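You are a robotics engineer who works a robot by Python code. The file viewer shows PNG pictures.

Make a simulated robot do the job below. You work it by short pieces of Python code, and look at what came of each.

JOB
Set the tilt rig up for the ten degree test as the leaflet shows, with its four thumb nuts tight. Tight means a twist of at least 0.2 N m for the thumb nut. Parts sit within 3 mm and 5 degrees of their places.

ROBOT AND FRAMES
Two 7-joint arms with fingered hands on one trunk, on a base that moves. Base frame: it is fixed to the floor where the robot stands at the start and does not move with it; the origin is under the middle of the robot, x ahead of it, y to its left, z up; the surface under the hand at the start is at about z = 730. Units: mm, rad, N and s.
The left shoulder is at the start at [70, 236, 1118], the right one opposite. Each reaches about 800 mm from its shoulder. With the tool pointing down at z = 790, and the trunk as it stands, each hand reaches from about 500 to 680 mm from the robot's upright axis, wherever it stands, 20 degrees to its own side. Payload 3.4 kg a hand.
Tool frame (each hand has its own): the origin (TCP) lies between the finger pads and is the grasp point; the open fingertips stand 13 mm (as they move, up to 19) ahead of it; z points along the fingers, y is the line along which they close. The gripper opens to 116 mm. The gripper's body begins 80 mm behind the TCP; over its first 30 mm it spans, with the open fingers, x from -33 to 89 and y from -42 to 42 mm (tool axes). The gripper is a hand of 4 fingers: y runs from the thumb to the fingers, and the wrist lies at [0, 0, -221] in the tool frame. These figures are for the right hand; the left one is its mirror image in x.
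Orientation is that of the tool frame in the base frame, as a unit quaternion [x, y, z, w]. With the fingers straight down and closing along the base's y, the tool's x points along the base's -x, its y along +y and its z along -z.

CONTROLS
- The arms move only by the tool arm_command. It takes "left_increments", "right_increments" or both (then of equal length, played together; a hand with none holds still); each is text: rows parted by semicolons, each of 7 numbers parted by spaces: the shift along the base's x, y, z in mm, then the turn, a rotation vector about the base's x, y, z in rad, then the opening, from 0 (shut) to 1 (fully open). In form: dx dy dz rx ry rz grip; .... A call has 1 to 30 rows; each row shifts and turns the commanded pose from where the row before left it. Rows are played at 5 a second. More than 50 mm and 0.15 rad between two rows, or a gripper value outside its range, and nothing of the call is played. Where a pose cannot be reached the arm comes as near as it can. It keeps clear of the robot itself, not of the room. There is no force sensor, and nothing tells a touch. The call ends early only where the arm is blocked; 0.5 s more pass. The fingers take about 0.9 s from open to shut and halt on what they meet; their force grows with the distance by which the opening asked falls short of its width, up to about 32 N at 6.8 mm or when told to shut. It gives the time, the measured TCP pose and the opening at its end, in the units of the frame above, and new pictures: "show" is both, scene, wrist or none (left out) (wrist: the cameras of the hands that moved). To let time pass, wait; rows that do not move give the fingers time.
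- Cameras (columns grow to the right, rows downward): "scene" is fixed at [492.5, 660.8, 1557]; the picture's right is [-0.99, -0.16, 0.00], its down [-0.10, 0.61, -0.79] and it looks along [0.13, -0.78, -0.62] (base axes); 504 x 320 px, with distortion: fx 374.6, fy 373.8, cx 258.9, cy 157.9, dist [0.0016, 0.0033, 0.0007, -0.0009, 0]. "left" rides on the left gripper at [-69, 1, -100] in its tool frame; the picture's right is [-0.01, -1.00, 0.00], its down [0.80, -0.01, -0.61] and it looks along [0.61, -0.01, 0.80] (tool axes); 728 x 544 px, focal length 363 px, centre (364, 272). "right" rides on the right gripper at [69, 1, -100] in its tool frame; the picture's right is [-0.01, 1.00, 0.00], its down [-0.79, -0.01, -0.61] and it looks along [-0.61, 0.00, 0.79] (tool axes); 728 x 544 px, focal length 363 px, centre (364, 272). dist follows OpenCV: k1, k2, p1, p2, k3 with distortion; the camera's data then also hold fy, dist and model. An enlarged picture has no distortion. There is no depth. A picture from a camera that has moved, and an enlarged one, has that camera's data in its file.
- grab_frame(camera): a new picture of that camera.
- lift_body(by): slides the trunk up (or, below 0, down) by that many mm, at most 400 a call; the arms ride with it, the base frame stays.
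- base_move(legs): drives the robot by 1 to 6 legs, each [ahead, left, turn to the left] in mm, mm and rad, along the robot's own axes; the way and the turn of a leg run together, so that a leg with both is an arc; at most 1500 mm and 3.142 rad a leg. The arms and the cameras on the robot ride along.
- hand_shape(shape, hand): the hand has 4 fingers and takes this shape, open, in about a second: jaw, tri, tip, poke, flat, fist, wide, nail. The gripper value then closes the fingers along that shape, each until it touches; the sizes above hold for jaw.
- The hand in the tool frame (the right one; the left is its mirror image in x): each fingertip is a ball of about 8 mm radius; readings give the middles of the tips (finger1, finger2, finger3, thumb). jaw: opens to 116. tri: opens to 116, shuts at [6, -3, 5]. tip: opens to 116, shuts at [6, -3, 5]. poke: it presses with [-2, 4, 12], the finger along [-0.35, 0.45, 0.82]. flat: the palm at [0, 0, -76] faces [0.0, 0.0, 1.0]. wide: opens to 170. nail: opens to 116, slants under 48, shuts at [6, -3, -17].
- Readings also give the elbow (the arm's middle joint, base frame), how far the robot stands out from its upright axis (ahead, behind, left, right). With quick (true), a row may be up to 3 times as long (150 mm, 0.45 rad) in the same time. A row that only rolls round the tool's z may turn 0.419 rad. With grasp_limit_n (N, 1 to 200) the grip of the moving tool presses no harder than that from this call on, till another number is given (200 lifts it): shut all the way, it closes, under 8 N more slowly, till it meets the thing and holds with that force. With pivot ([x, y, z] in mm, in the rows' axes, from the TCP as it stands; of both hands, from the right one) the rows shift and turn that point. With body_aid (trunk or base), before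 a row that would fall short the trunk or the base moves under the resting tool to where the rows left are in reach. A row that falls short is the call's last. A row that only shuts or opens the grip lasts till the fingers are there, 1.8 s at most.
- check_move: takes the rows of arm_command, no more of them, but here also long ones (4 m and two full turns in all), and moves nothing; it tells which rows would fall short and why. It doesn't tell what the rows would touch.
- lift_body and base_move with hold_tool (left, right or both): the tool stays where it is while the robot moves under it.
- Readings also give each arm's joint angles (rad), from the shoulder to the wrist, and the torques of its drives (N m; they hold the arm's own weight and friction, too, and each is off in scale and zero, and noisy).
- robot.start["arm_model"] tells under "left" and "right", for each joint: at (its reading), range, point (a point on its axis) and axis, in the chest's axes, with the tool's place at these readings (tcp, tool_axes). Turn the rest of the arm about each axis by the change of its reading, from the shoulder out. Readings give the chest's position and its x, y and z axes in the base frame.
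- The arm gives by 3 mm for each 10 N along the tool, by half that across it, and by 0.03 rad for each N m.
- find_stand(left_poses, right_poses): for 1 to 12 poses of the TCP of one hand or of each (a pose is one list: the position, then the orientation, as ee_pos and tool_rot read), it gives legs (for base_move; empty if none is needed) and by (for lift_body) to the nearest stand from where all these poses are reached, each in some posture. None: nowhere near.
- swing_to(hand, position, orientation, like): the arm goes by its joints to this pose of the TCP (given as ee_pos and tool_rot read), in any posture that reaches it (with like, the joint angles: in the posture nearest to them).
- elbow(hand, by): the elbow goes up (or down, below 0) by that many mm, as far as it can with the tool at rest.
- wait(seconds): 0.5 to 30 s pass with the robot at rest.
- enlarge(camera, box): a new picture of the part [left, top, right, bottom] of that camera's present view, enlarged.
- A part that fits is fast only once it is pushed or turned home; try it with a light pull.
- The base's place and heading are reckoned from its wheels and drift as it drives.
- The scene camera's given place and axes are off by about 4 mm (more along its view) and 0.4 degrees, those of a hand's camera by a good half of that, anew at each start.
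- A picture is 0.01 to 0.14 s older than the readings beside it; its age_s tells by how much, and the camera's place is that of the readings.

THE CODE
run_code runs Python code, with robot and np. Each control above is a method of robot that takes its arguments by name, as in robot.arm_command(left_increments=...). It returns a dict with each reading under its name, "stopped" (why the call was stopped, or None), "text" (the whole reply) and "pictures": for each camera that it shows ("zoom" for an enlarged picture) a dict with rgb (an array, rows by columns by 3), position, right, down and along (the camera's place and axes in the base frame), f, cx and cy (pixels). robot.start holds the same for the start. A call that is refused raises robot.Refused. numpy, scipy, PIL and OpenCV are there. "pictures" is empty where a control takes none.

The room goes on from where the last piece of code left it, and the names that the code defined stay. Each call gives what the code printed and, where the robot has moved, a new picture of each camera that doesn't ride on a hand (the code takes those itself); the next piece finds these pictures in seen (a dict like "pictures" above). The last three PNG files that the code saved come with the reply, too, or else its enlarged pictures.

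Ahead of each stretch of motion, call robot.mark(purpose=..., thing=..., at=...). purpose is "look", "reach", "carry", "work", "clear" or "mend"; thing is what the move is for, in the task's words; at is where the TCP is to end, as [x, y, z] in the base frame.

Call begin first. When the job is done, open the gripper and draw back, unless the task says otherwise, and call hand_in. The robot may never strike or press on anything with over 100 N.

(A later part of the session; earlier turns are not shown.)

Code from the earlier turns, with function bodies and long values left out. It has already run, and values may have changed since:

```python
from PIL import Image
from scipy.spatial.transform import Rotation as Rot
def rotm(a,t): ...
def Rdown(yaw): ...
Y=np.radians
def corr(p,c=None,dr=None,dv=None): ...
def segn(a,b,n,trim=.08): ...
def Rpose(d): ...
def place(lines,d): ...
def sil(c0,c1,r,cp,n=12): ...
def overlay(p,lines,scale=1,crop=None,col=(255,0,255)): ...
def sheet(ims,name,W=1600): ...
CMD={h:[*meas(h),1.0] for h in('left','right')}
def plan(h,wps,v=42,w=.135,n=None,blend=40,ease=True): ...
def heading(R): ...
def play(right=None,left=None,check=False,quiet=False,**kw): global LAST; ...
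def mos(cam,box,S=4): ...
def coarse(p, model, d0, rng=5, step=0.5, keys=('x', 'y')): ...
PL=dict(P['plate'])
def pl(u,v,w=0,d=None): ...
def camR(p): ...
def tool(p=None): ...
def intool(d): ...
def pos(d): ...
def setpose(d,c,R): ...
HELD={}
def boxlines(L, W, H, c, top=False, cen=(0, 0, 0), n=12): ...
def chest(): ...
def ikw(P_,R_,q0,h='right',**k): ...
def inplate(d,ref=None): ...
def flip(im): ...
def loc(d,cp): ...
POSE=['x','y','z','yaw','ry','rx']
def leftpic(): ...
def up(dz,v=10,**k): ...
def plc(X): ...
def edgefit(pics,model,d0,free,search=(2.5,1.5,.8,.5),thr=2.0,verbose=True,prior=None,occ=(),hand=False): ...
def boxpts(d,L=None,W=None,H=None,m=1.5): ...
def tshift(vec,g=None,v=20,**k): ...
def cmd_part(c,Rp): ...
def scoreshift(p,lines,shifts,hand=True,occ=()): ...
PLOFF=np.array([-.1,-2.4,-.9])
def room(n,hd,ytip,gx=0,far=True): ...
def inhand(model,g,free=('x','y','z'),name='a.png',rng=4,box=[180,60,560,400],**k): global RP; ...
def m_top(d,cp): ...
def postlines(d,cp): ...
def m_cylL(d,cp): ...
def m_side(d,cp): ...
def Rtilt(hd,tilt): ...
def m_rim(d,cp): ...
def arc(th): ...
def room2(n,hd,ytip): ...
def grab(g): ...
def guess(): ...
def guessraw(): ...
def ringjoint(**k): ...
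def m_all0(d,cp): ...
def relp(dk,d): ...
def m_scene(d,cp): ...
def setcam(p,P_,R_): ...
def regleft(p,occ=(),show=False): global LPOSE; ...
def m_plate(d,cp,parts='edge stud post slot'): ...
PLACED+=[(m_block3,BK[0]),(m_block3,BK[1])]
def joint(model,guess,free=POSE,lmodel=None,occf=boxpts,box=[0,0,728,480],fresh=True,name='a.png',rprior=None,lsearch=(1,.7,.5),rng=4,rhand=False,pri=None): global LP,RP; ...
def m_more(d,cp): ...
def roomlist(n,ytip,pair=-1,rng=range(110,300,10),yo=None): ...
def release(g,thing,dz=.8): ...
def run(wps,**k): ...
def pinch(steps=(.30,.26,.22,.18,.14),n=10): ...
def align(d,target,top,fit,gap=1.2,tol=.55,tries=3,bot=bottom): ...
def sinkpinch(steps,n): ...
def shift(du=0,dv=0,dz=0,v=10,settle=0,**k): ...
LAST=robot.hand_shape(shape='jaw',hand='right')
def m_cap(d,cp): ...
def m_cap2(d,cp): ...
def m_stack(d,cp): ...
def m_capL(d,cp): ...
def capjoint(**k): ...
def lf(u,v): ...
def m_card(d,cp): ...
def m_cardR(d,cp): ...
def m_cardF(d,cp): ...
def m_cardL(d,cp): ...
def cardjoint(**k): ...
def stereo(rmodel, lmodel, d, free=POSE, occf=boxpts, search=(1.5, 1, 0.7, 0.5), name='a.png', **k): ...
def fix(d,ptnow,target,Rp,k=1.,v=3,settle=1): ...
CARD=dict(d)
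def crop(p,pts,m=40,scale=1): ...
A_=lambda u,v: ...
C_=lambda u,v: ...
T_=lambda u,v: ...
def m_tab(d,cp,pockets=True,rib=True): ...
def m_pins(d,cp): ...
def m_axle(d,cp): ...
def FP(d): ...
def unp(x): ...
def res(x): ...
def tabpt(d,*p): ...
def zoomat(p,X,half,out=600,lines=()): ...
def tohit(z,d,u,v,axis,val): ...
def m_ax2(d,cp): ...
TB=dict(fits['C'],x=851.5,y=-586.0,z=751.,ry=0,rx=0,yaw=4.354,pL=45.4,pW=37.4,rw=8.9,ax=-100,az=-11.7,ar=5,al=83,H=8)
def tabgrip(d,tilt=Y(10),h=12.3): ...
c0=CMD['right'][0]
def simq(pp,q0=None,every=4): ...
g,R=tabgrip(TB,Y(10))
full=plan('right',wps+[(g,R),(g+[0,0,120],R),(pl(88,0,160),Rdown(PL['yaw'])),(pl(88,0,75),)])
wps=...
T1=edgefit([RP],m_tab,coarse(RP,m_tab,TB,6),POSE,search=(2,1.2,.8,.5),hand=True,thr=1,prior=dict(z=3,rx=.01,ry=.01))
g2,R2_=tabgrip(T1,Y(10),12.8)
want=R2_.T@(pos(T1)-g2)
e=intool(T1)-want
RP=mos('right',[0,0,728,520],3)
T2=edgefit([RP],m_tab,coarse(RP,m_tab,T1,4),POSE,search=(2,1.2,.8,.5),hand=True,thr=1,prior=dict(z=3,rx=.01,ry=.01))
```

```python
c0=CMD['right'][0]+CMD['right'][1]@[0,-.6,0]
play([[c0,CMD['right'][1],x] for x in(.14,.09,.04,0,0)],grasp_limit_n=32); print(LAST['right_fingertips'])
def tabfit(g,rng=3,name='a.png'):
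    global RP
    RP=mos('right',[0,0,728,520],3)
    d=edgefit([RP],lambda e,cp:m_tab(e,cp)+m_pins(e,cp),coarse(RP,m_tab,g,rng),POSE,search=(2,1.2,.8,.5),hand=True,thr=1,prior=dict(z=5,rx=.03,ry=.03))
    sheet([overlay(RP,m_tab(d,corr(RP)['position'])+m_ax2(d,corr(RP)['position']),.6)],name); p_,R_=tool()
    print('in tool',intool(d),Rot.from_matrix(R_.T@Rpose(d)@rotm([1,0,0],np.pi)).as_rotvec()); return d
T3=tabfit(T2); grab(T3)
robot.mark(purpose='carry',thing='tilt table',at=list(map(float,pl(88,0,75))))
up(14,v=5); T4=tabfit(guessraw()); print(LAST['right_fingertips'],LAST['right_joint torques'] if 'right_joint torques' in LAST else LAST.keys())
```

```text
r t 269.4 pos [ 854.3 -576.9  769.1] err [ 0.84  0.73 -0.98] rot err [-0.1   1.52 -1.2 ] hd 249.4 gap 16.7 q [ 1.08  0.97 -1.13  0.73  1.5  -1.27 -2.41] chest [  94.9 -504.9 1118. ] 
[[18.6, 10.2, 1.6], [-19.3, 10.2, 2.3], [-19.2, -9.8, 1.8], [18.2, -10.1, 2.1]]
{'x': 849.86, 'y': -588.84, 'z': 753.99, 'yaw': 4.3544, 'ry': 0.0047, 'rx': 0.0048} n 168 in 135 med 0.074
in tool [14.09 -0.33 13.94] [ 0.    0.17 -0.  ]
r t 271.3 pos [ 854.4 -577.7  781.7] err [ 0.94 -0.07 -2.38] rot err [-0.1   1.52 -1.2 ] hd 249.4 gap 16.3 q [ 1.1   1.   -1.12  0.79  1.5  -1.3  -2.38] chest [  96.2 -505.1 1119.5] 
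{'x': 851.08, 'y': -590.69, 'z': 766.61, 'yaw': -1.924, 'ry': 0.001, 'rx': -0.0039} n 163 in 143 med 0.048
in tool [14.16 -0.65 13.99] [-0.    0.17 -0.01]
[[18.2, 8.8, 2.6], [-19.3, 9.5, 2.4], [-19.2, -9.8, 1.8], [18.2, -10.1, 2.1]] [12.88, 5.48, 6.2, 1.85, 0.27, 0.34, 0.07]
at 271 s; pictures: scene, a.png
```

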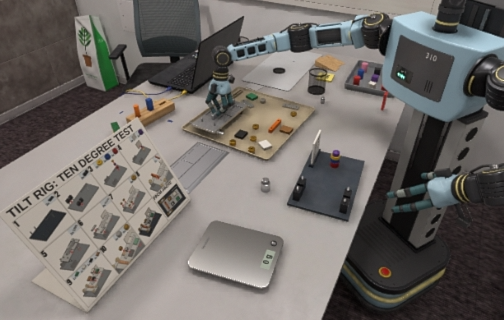

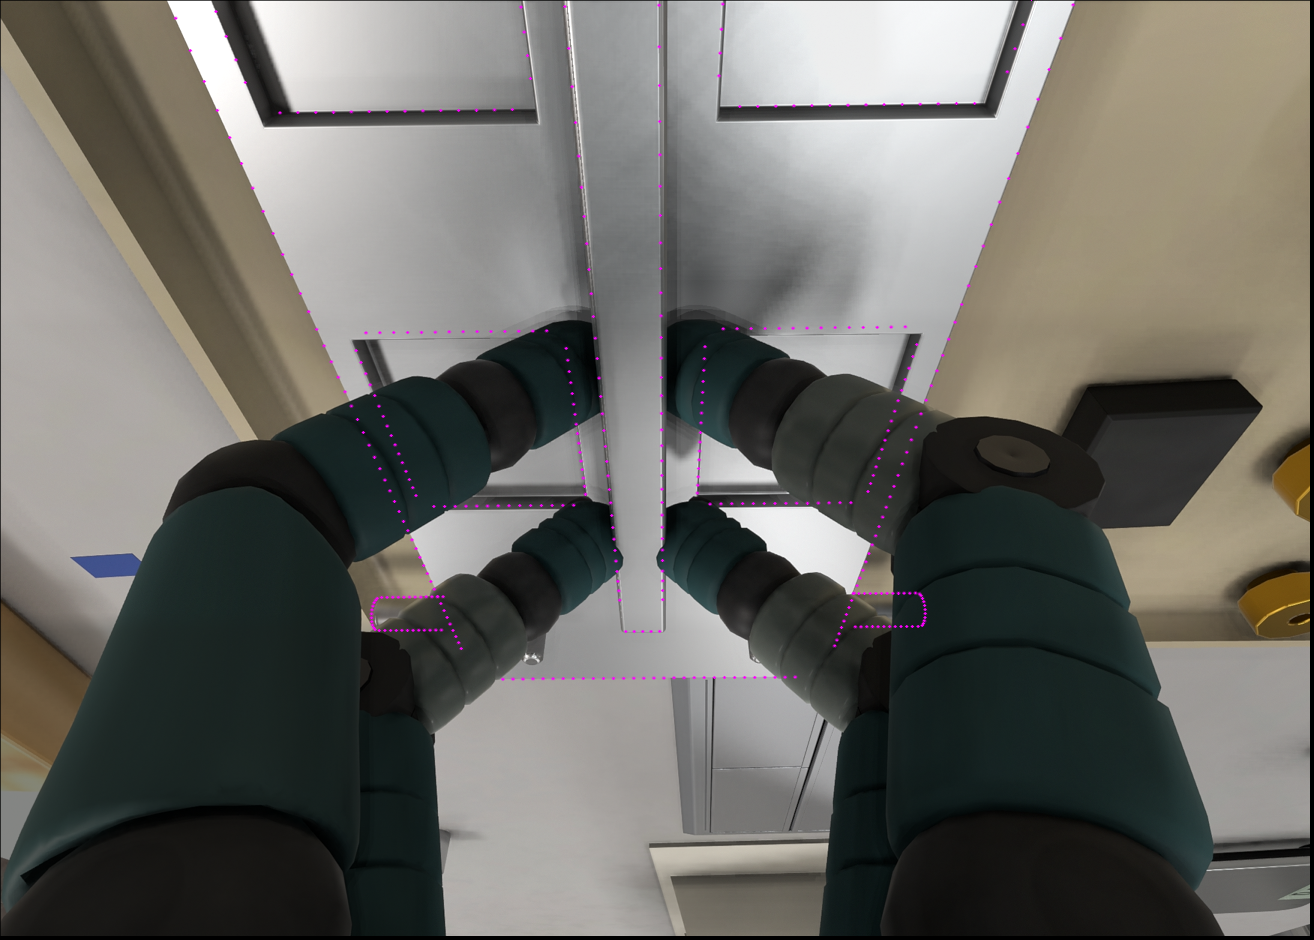

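```python
def m_floor(d,cp):
    c=loc(d,cp); r=d.get('ref',d); L=[]
    if c[2]<40: return L
    for k in('p0','p1'):
        for s in(1,-1):
            x,y=d[k],s*d['py']; a,b=d['pL']/2,d['pW']/2
            for sx in(1,-1):
                if sx*(r[k]+sx*a-c[0])>12: L.append(segn([x+sx*a,y-b+3,-d['pd']],[x+sx*a,y+b-3,-d['pd']],12))
    return place(L,d)
def m_tabF(d,cp): return m_tab(d,cp)+m_floor(d,cp)+m_pins(d,cp)
g=dict(T4,pd=3.); g=setpose(g,tabpt(g,-1.4,0,-.5),Rpose(g))
T4=edgefit([RP],m_tabF,g,POSE+['pd'],search=(.8,.5,.4),hand=True,thr=1,prior=dict(z=5,rx=.03,ry=.03,pd=1))
sheet([overlay(RP,m_tabF(T4,corr(RP)['position']),.6)],'a.png'); print(intool(T4))
def tabfit(g,rng=2,name='a.png'):
    global RP
    RP=mos('right',[0,0,728,520],3)
    d=edgefit([RP],m_tabF,coarse(RP,m_tabF,g,rng,.4),POSE,search=(1,.8,.5),hand=True,thr=1,prior=dict(z=5,rx=.03,ry=.03))
    sheet([overlay(RP,m_tabF(d,corr(RP)['position'])+m_ax2(d,corr(RP)['position']),.6)],name); p_,R_=tool()
    print('in tool',intool(d),Rot.from_matrix(R_.T@Rpose(d)@rotm([1,0,0],np.pi)).as_rotvec()*1e3); return d
```

```text
{'x': 851.7, 'y': -589.07, 'z': 766.36, 'yaw': -1.9245, 'ry': -0.0046, 'rx': -0.0032, 'pd': 5.65} n 198 in 182 med 0.044
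[12.5  -0.67 14.53]
at 271 s; pictures: a.png
```

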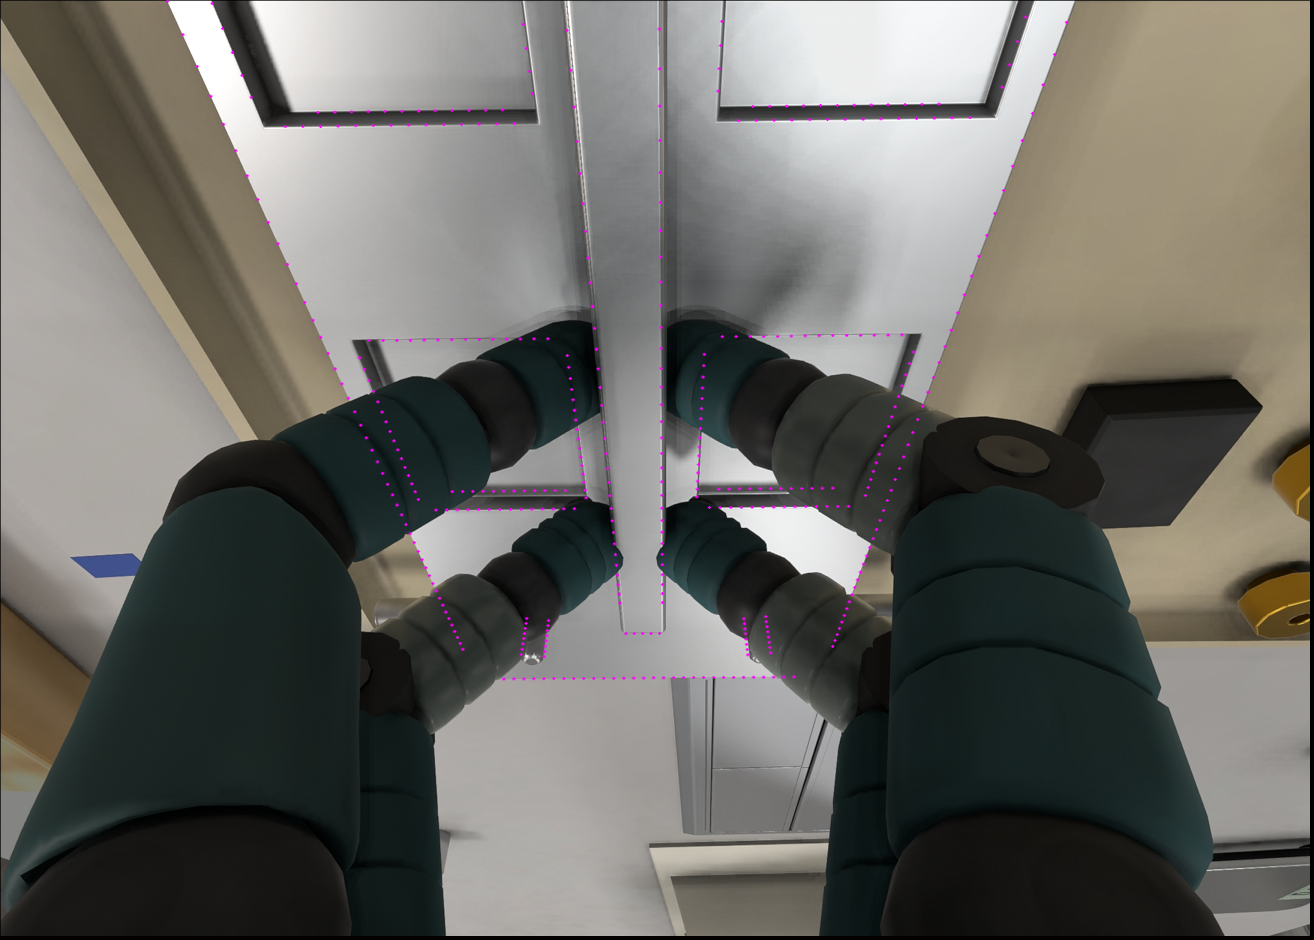

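```python
g=dict(T4,pd=4.); g=setpose(g,tabpt(g,.5,0,0),Rpose(g))
T4=edgefit([RP],m_tabF,g,POSE+['pd','p1','pL'],search=(.6,.5,.4),hand=True,thr=1,prior=dict(z=5,rx=.03,ry=.03,pd=.3,p1=.3,pL=.3))
print(intool(T4))
Z=[zoomat(RP,tabpt(T4,42,-31,0),24,800,m_tabF(T4,corr(RP)['position'])),zoomat(RP,tabpt(T4,-45,0,0),45,800,m_tabF(T4,corr(RP)['position']))]
sheet([z['rgb'] for z in Z],'a.png',1700)
```

```text
{'x': 851.52, 'y': -589.53, 'z': 766.43, 'yaw': -1.9243, 'ry': -0.0029, 'rx': -0.0033, 'pd': 3.58, 'p1': 65.14, 'pL': 45.22} n 200 in 180 med 0.050
[12.97 -0.66 14.38]
at 271 s; pictures: a.png
```

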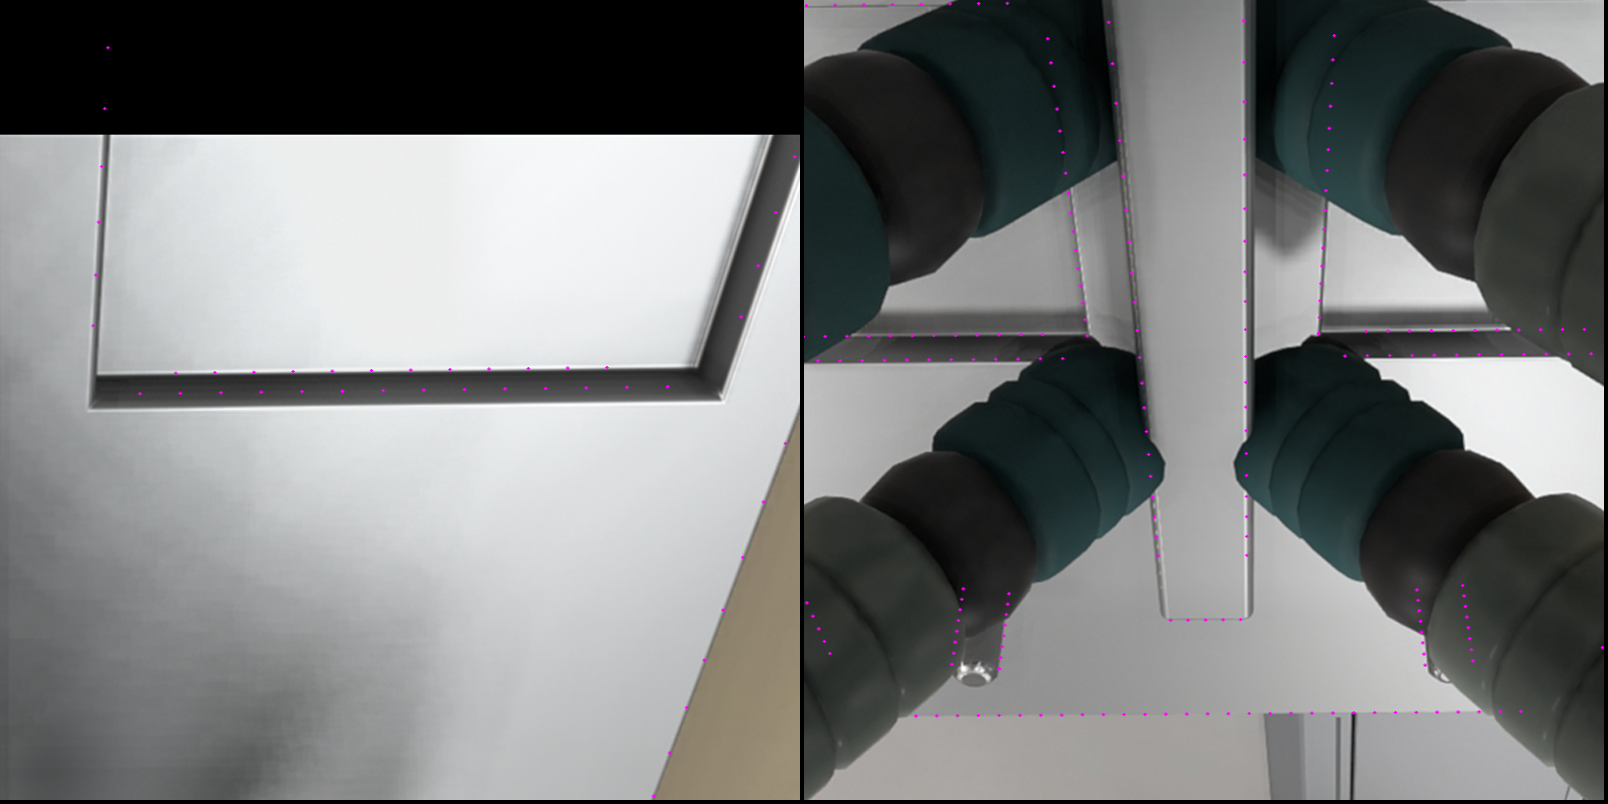

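```python
def m_floor(d,cp):
    c=loc(d,cp); r=d.get('ref',d); L=[]
    if c[2]<40: return L
    for k in('p0','p1'):
        for s in(1,-1):
            x,y=d[k],s*d['py']; a,b=d['fL']/2,d['pW']/2
            for sx in(1,-1):
                if sx*(r[k]+sx*a-c[0])>12: L.append(segn([x+sx*a,y-b+3,-d['pd']],[x+sx*a,y+b-3,-d['pd']],12))
    return place(L,d)
g=dict(T4,pd=3.,fL=44.8,pL=46,pW=37.8,p1=65); g=setpose(g,tabpt(g,-.5,0,0),Rpose(g))
T4=edgefit([RP],m_tabF,g,POSE+['pd','fL','pL','pW','rw'],search=(.6,.5,.4),hand=True,thr=1,prior=dict(z=5,rx=.03,ry=.03,pd=1,fL=1,pL=1,pW=1,rw=.5))
print(intool(T4)); grab(T4)
def tabpose(dw=0,ang=10.,du=0,dv=0):
    R=Rpose(PL)@rotm([0,1,0],-Y(ang)); return setpose(T4,pl(du,dv,30+dw)-R@[T4['ax'],0,T4['az']],R)
tg=tabpose(30,10.3); c1,R1=cmd_part(pos(tg),Rpose(tg)); c1=c1+PLOFF; print(c1,heading(R1),R1[:,2])
c0=CMD['right'][0]
wps=[(c0+[-25,10,118],),(np.r_[c1[:2]+[30,-10],905],R1),(c1,R1)]
pp=plan('right',wps,v=34,blend=45)
def lowest(pp):
    for p_,R_,_ in pp[::2]:
        d=setpose(T4,p_+R_@HELD['t'],R_@HELD['R']); pts=np.array([plc(tabpt(d,x,y,-17)) for x in np.linspace(-120,120,25) for y in np.linspace(-55,55,12)]+[plc(tabpt(d,-100,y,-17)) for y in(-83,83)])
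        dc=np.linalg.norm(np.maximum(np.abs(pts-[190,72,49])-[45,3,49],0),axis=1).min(); print(np.round(p_),'card %.0f'%dc,'low %.0f'%pts[:,2].min())
lowest(pp); play(pp,check=True)
```

```text
{'x': 851.69, 'y': -589.1, 'z': 766.38, 'yaw': -1.9246, 'ry': -0.0044, 'rx': -0.0035, 'pd': 2.9, 'fL': 44.96, 'pL': 45.54, 'pW': 37.94, 'rw': 8.96} n 204 in 186 med 0.027
[12.53 -0.66 14.51]
[ 407.25 -270.    845.32] 258.2902035360296 [ 0. -0. -1.]
[ 850. -576.  799.] card 352 low 23
[ 837. -571.  862.] card 338 low 85
[ 797. -544.  902.] card 294 low 124
[ 743. -504.  903.] card 230 low 122
[ 688. -465.  903.] card 168 low 120
[ 634. -425.  904.] card 114 low 118
[ 579. -385.  904.] card 69 low 115
[ 525. -345.  904.] card 31 low 113
[ 471. -305.  905.] card 36 low 111
[ 422. -275.  875.] card 11 low 80
[ 407. -270.  845.] card 14 low 50
21 rows: every row is in reach
right
at 271 s; pictures: scene
```

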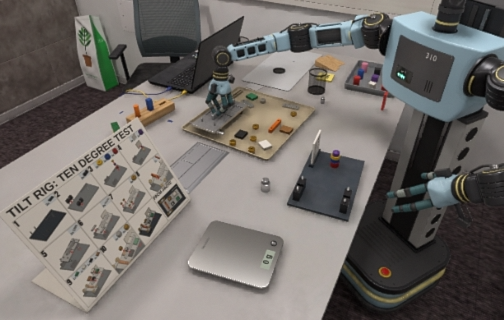

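```python
tg=tabpose(17,10.3); c1,R1=cmd_part(pos(tg),Rpose(tg)); c1=c1+PLOFF
wps=[(c0+[-25,10,125],),(np.r_[c1[:2],912],R1),(c1,R1)]
pp=plan('right',wps,v=34,blend=35); lowest(pp)
robot.mark(purpose='carry',thing='tilt table',at=list(map(float,c1-[0,0,17])))
if play(pp,check=True): play(pp)
PLACED.append((m_cardL,CARD))
T5=tabfit(guessraw()); LP=leftpic(); Image.fromarray(flip(LP['rgb']).astype('uint8')).save('b.png'); print(inplate(T5))
```

```text
[ 851. -576.  799.] card 352 low 22
[ 838. -572.  860.] card 339 low 83
[ 808. -553.  908.] card 307 low 131
[ 754. -515.  910.] card 245 low 130
[ 701. -477.  910.] card 184 low 128
[ 647. -440.  910.] card 128 low 126
[ 594. -402.  911.] card 87 low 124
[ 540. -364.  911.] card 41 low 122
[ 487. -326.  911.] card 40 low 120
[ 433. -288.  912.] card 45 low 118
[ 407. -270.  865.] card 14 low 70
[ 407. -270.  832.] card 14 low 37
23 rows: every row is in reach
right 
r t 277.0 pos [ 407.6 -271.7  831.5] err [ 0.35 -1.7  -0.82] rot err [ 1.07 -1.61  1.8 ] hd 258.4 gap 16.4 q [ 1.28  0.39 -1.48  1.86  1.3  -1.63 -0.81] chest [  94.2 -504.9 1118.2] 
{'x': 406.31, 'y': -285.25, 'z': 817.29, 'yaw': -1.7654, 'ry': -0.1694, 'rx': 0.0066} n 201 in 171 med 0.057
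in tool [12.21 -0.4  15.07] [  0.05 170.15 -10.21]
(array([101.26,   1.82,  74.95]), array([   5.85, -169.42,    6.61]))
at 277 s; pictures: scene, a.png, b.png
```

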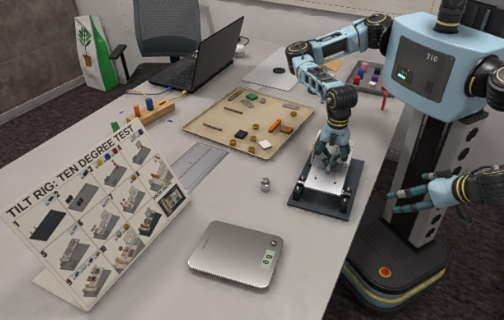

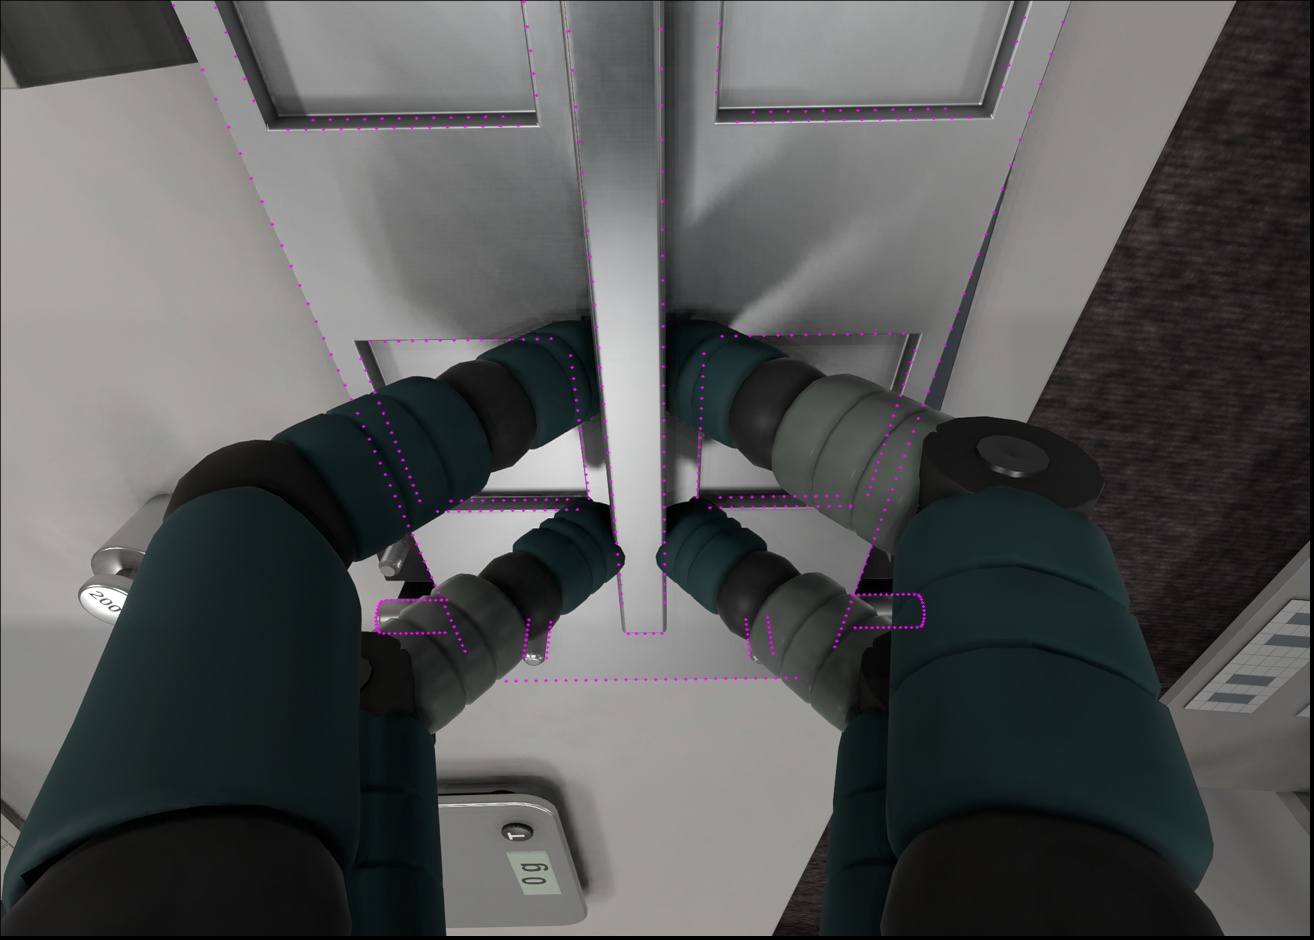

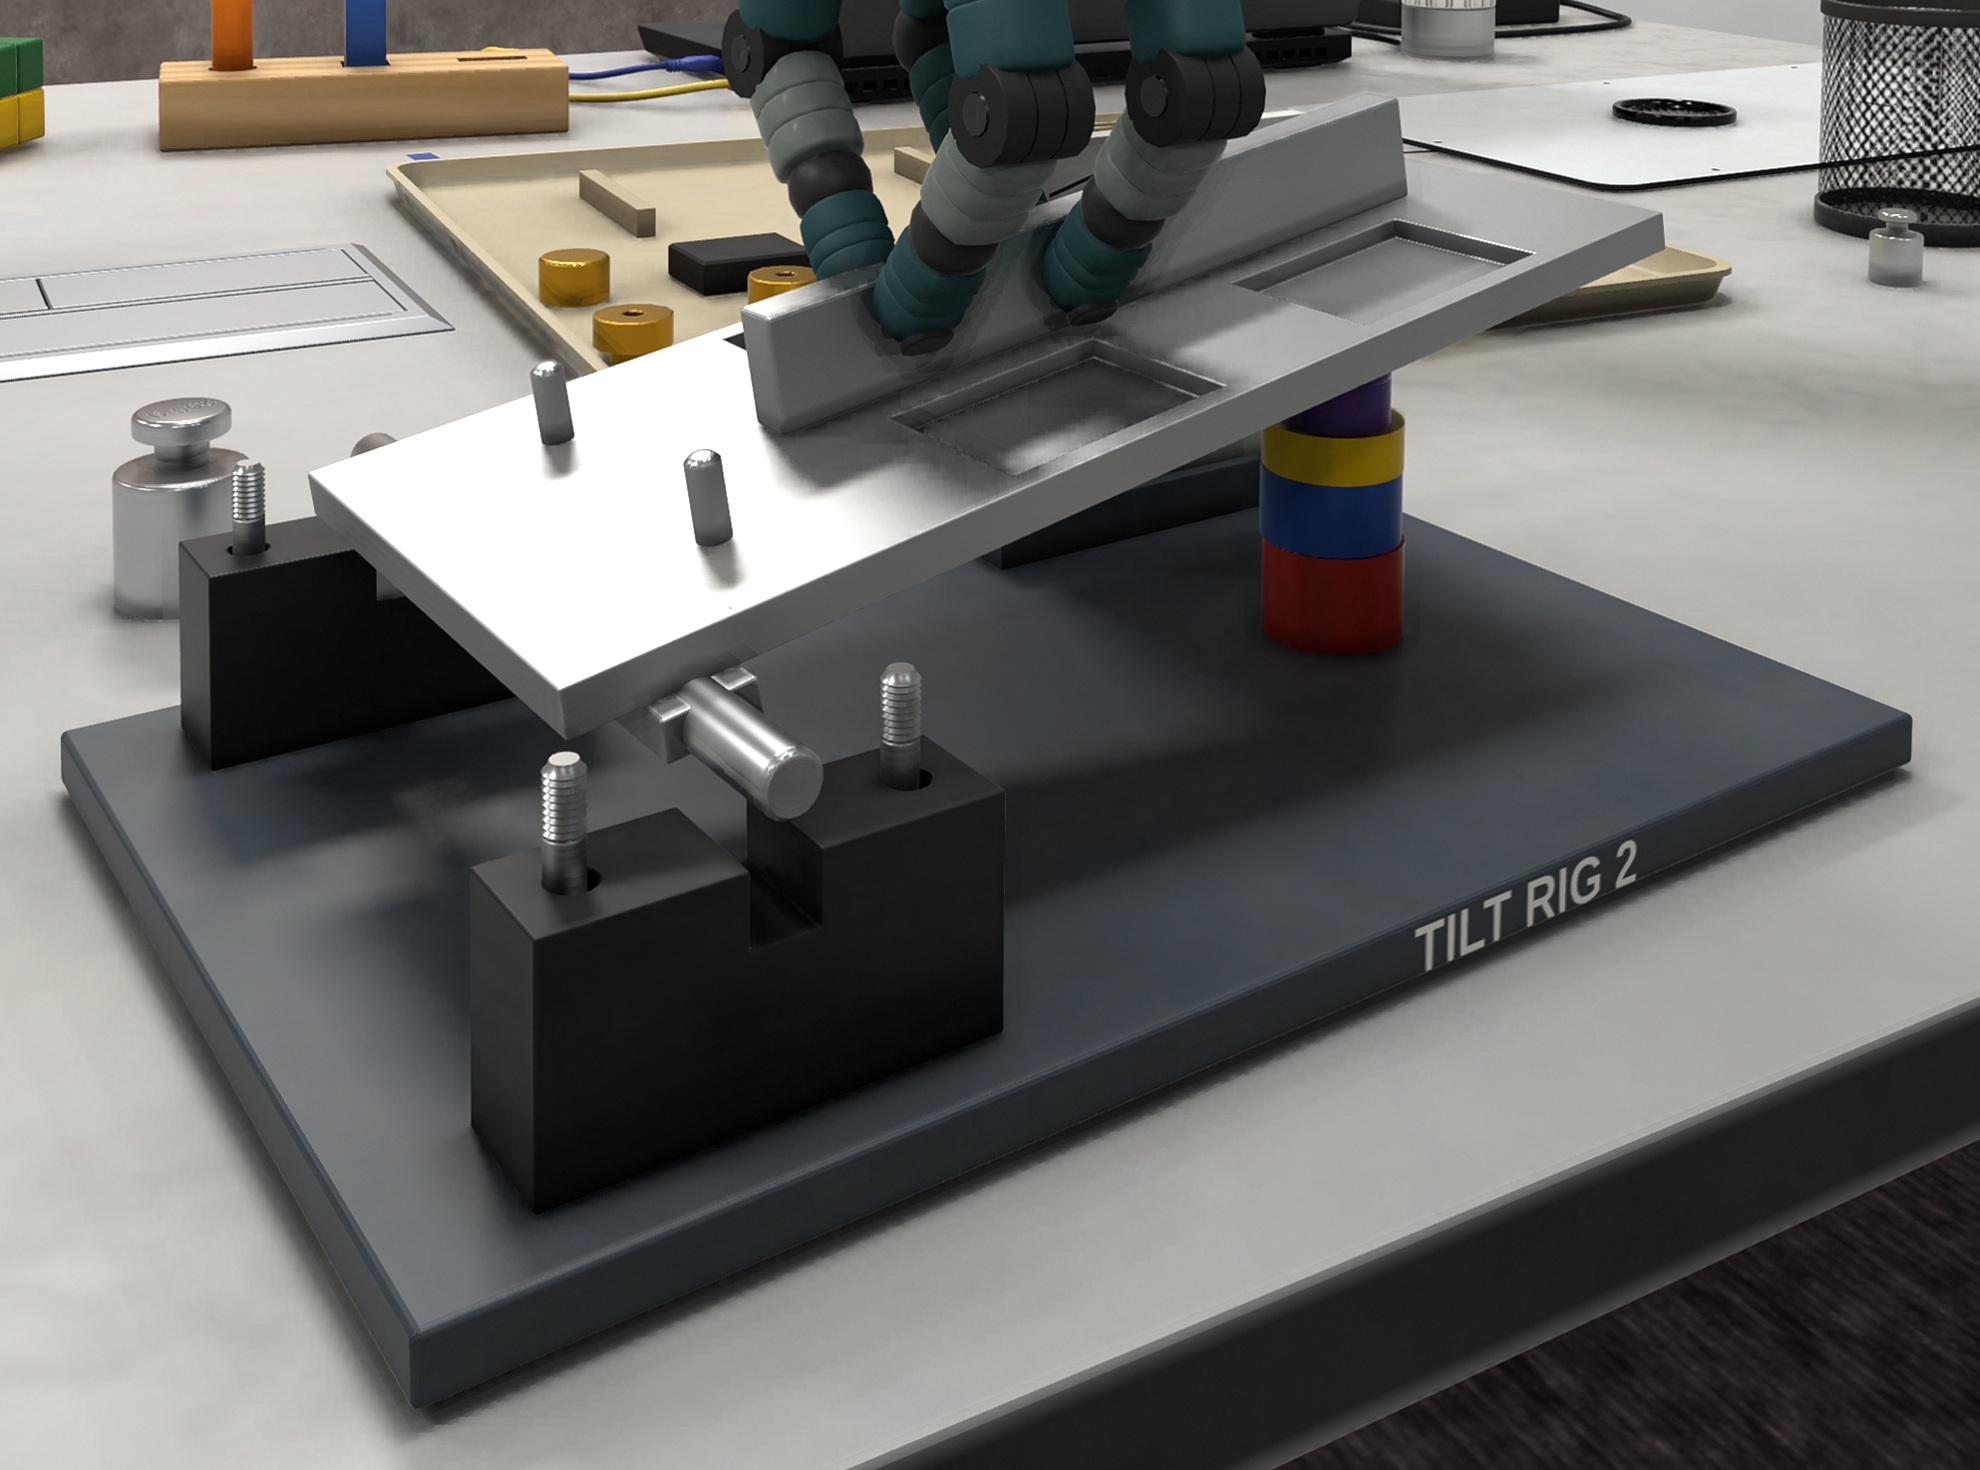

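```python
def m_axL(d,cp):
    c=loc(d,cp); s=np.sign(c[1]); a=np.linspace(0,2*np.pi,25)
    a0=np.arctan2(c[2]-d.get('ref',d)['az'],c[0]+100); a=a0+np.pi+np.linspace(-1.4,1.4,16)
    return place(sil([d['ax'],s*63,d['az']],[d['ax'],s*(d['al']-1),d['az']],d['ar'],c,12)+[np.stack([d['ax']+(d['ar']-.1)*np.cos(a),s*(d['al']-.3)+0*a,d['az']+(d['ar']-.1)*np.sin(a)],1)],d)
def m_tabL(d,cp): return m_tab(d,cp)+m_pins(d,cp)+place(boxlines(d['L'],d['W'],d['H'],loc(d,cp),n=20),d)+m_axL(d,cp)
def tabocc(d): return [boxpts(dict(d,H=8)),np.array([tabpt(d,x,y,z) for x in(-57,102) for y in(-6,6) for z in(0,24)]),np.array([tabpt(d,x,y,z) for x in(-109,-91) for y in(-84,84) for z in(-6,-18)])]
def tableft(g,fresh=True,name='b.png',free=POSE):
    global LP
    if fresh: LP=leftpic()
    regleft(LP,occ=tabocc(g)); cl=corr(LP)['position']
    G2=np.array([[a,b_,0] for a in np.arange(-4,4.01,.3) for b_ in np.arange(-4,4.01,.3)])@camR(corr(LP)).T
    s=G2[scoreshift(LP,m_tabL(g,cl),G2).argmax()]
    d=edgefit([LP],m_tabL,setpose(g,pos(g)+s,Rpose(g)),free,search=(1.2,.8,.6,.5),thr=1,hand=True,prior=dict(x=3,y=3,z=3,yaw=.01,rx=.01,ry=.01))
    print('pose',*inplate(d),'\n axle -v',plc(tabpt(d,-100,-72,d['az'])),'mid',plc(tabpt(d,-100,0,d['az'])),'+v',plc(tabpt(d,-100,72,d['az'])),'underside at post',plc(tabpt(d,83.5,0,-8)))
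    sheet([flip(overlay(LP,m_tabL(d,cl)+m_scene(PL,cl),.9))],name,2200); return d
T6=tableft(T5,False,free=POSE+['az','al'])
```

```text
{'x': 405.16, 'y': -281.87, 'z': 816.88, 'yaw': -1.7654, 'ry': -0.1695, 'rx': 0.0015, 'az': -12.04, 'al': 82.17} n 534 in 417 med 0.074
pose [98.18  0.02 74.55] [   5.83 -169.5     1.52] 
 axle -v [  2.08 -72.53  45.7 ] mid [ 1.65 -0.53 45.81] +v [ 1.21 71.47 45.91] underside at post [181.83   0.52  80.75]
at 277 s; pictures: b.png
```

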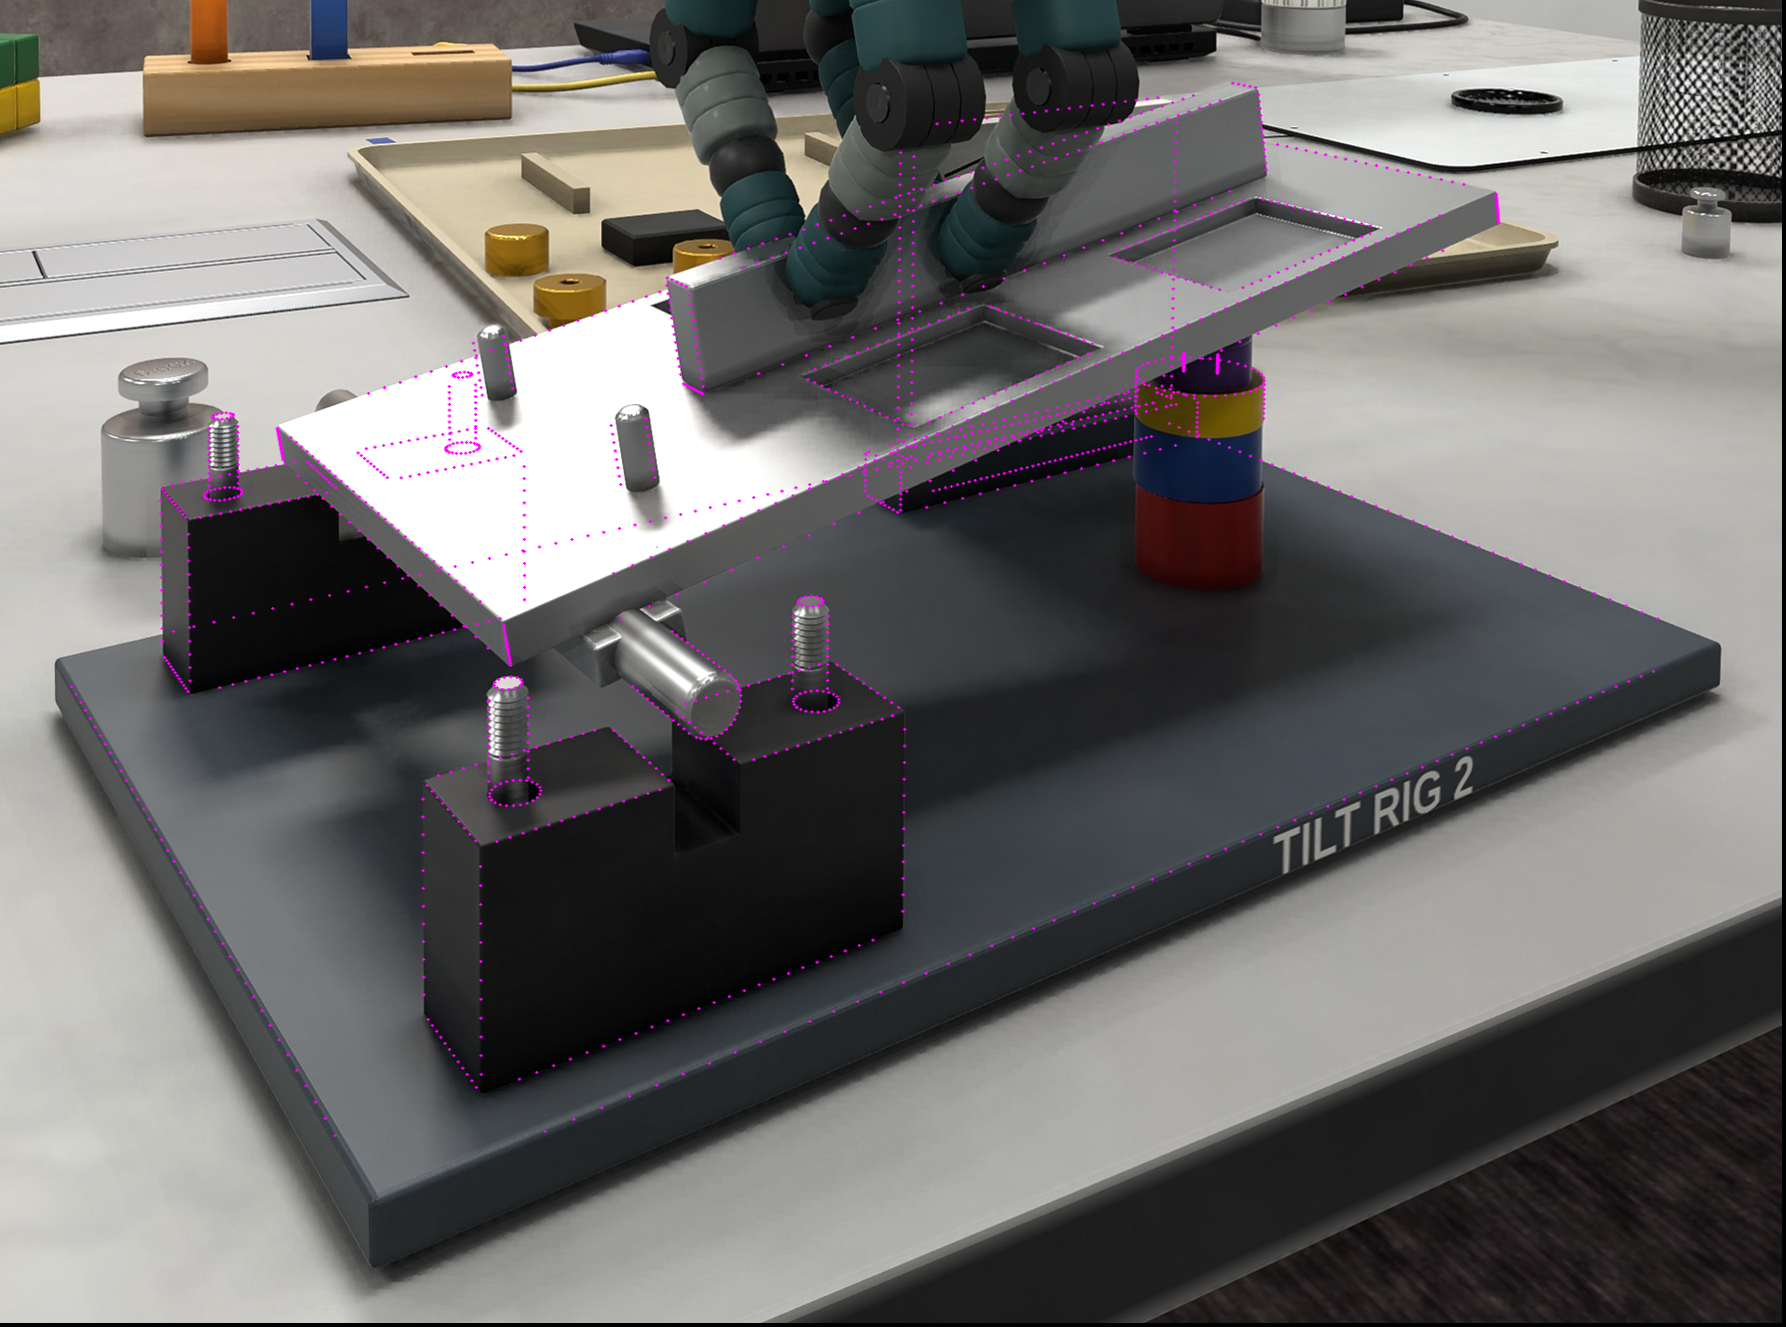

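```python
def crosscheck(dr,d,name='a.png'):
    RP.pop('dv',None); q=corr(RP); T=Rpose(d)@Rpose(dr).T; setcam(RP,pos(d)+T@(q['position']-pos(dr)),T@camR(q)); cr=corr(RP)['position']; L=m_scene(PL,cr)+m_ax2(d,cr)
    Z=[zoomat(RP,pl(10,70,40),22,700,L),zoomat(RP,pl(10,-70,40),22,700,L),zoomat(RP,pl(100,-94,0),30,700,L),zoomat(RP,pl(150,70,30),30,700,L)]
    sheet([z['rgb'] for z in Z],name,1420)
crosscheck(T5,T6)
e=edgefit([LP],m_pins,T6,['pinx','pinr'],search=(1,.7,.5),thr=1)
```

```text
{'pinx': -82.12, 'pinr': 2.93} n 32 in 32 med 0.013
at 277 s; pictures: a.png
```

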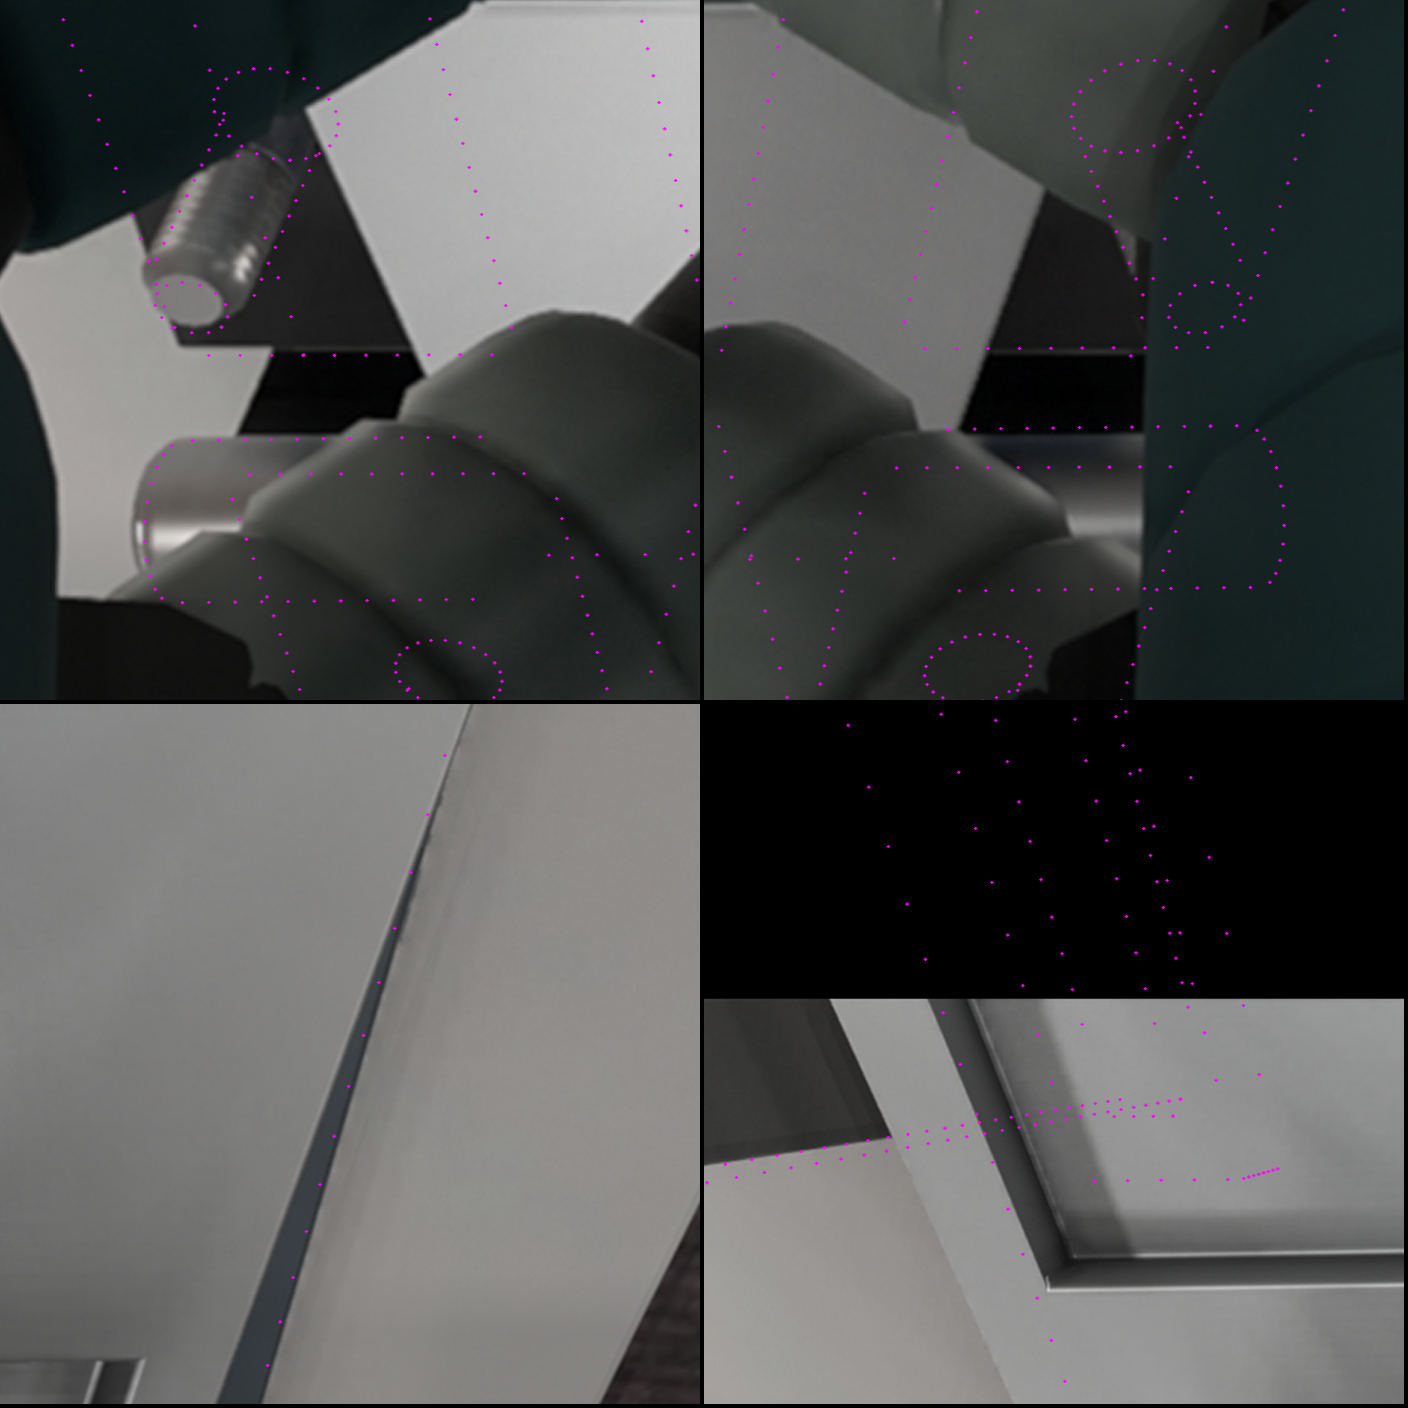

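```python
for d_ in (T4,T5,T6): d_.update(pinx=-82.2,az=-12.,al=82.5)
def turnabout(pt,dR,sh,tcp,v=4,w=.02,settle=0,**k):
    c=CMD['right'][0]+(pt+dR@(tcp-pt)-tcp)+Rpose(PL)@np.array(sh,float)
    pp=plan('right',[(c,dR@CMD['right'][1])],v=v,w=w,ease=False); return play(pp+[pp[-1]]*settle,**k)
axp=tabpt(T6,-100,0,-12); tcp=pos(T6)-CMD['right'][1]@HELD['t']
turnabout(axp,rotm(Rpose(PL)[:,1],-Y(.4)),(-1.2,.5,-5.5),tcp,v=3,settle=1)
T6=tableft(setpose(T6,pos(T6)+Rpose(PL)@[-1.2,.5,-4.8],Rpose(T6)))
```

```text
r t 277.8 pos [ 408.9 -270.1  826.2] err [ 0.86 -1.48 -1.21] rot err [ 7.91 -2.99  1.81] hd 258.4 gap 16.4 q [ 1.27  0.39 -1.48  1.85  1.29 -1.62 -0.81] chest [  94.2 -504.8 1118.2] 
{'x': 406.01, 'y': -280.82, 'z': 812.17, 'yaw': -1.7652, 'ry': -0.1698, 'rx': 0.001} n 544 in 429 med 0.073
pose [96.98  0.64 69.83] [   6.05 -169.77    1.05] 
 axle -v [  0.9  -71.93  41.03] mid [ 0.45  0.07 41.11] +v [ 0.   72.07 41.18] underside at post [180.63   1.15  76.05]
at 278 s; pictures: scene, b.png
```

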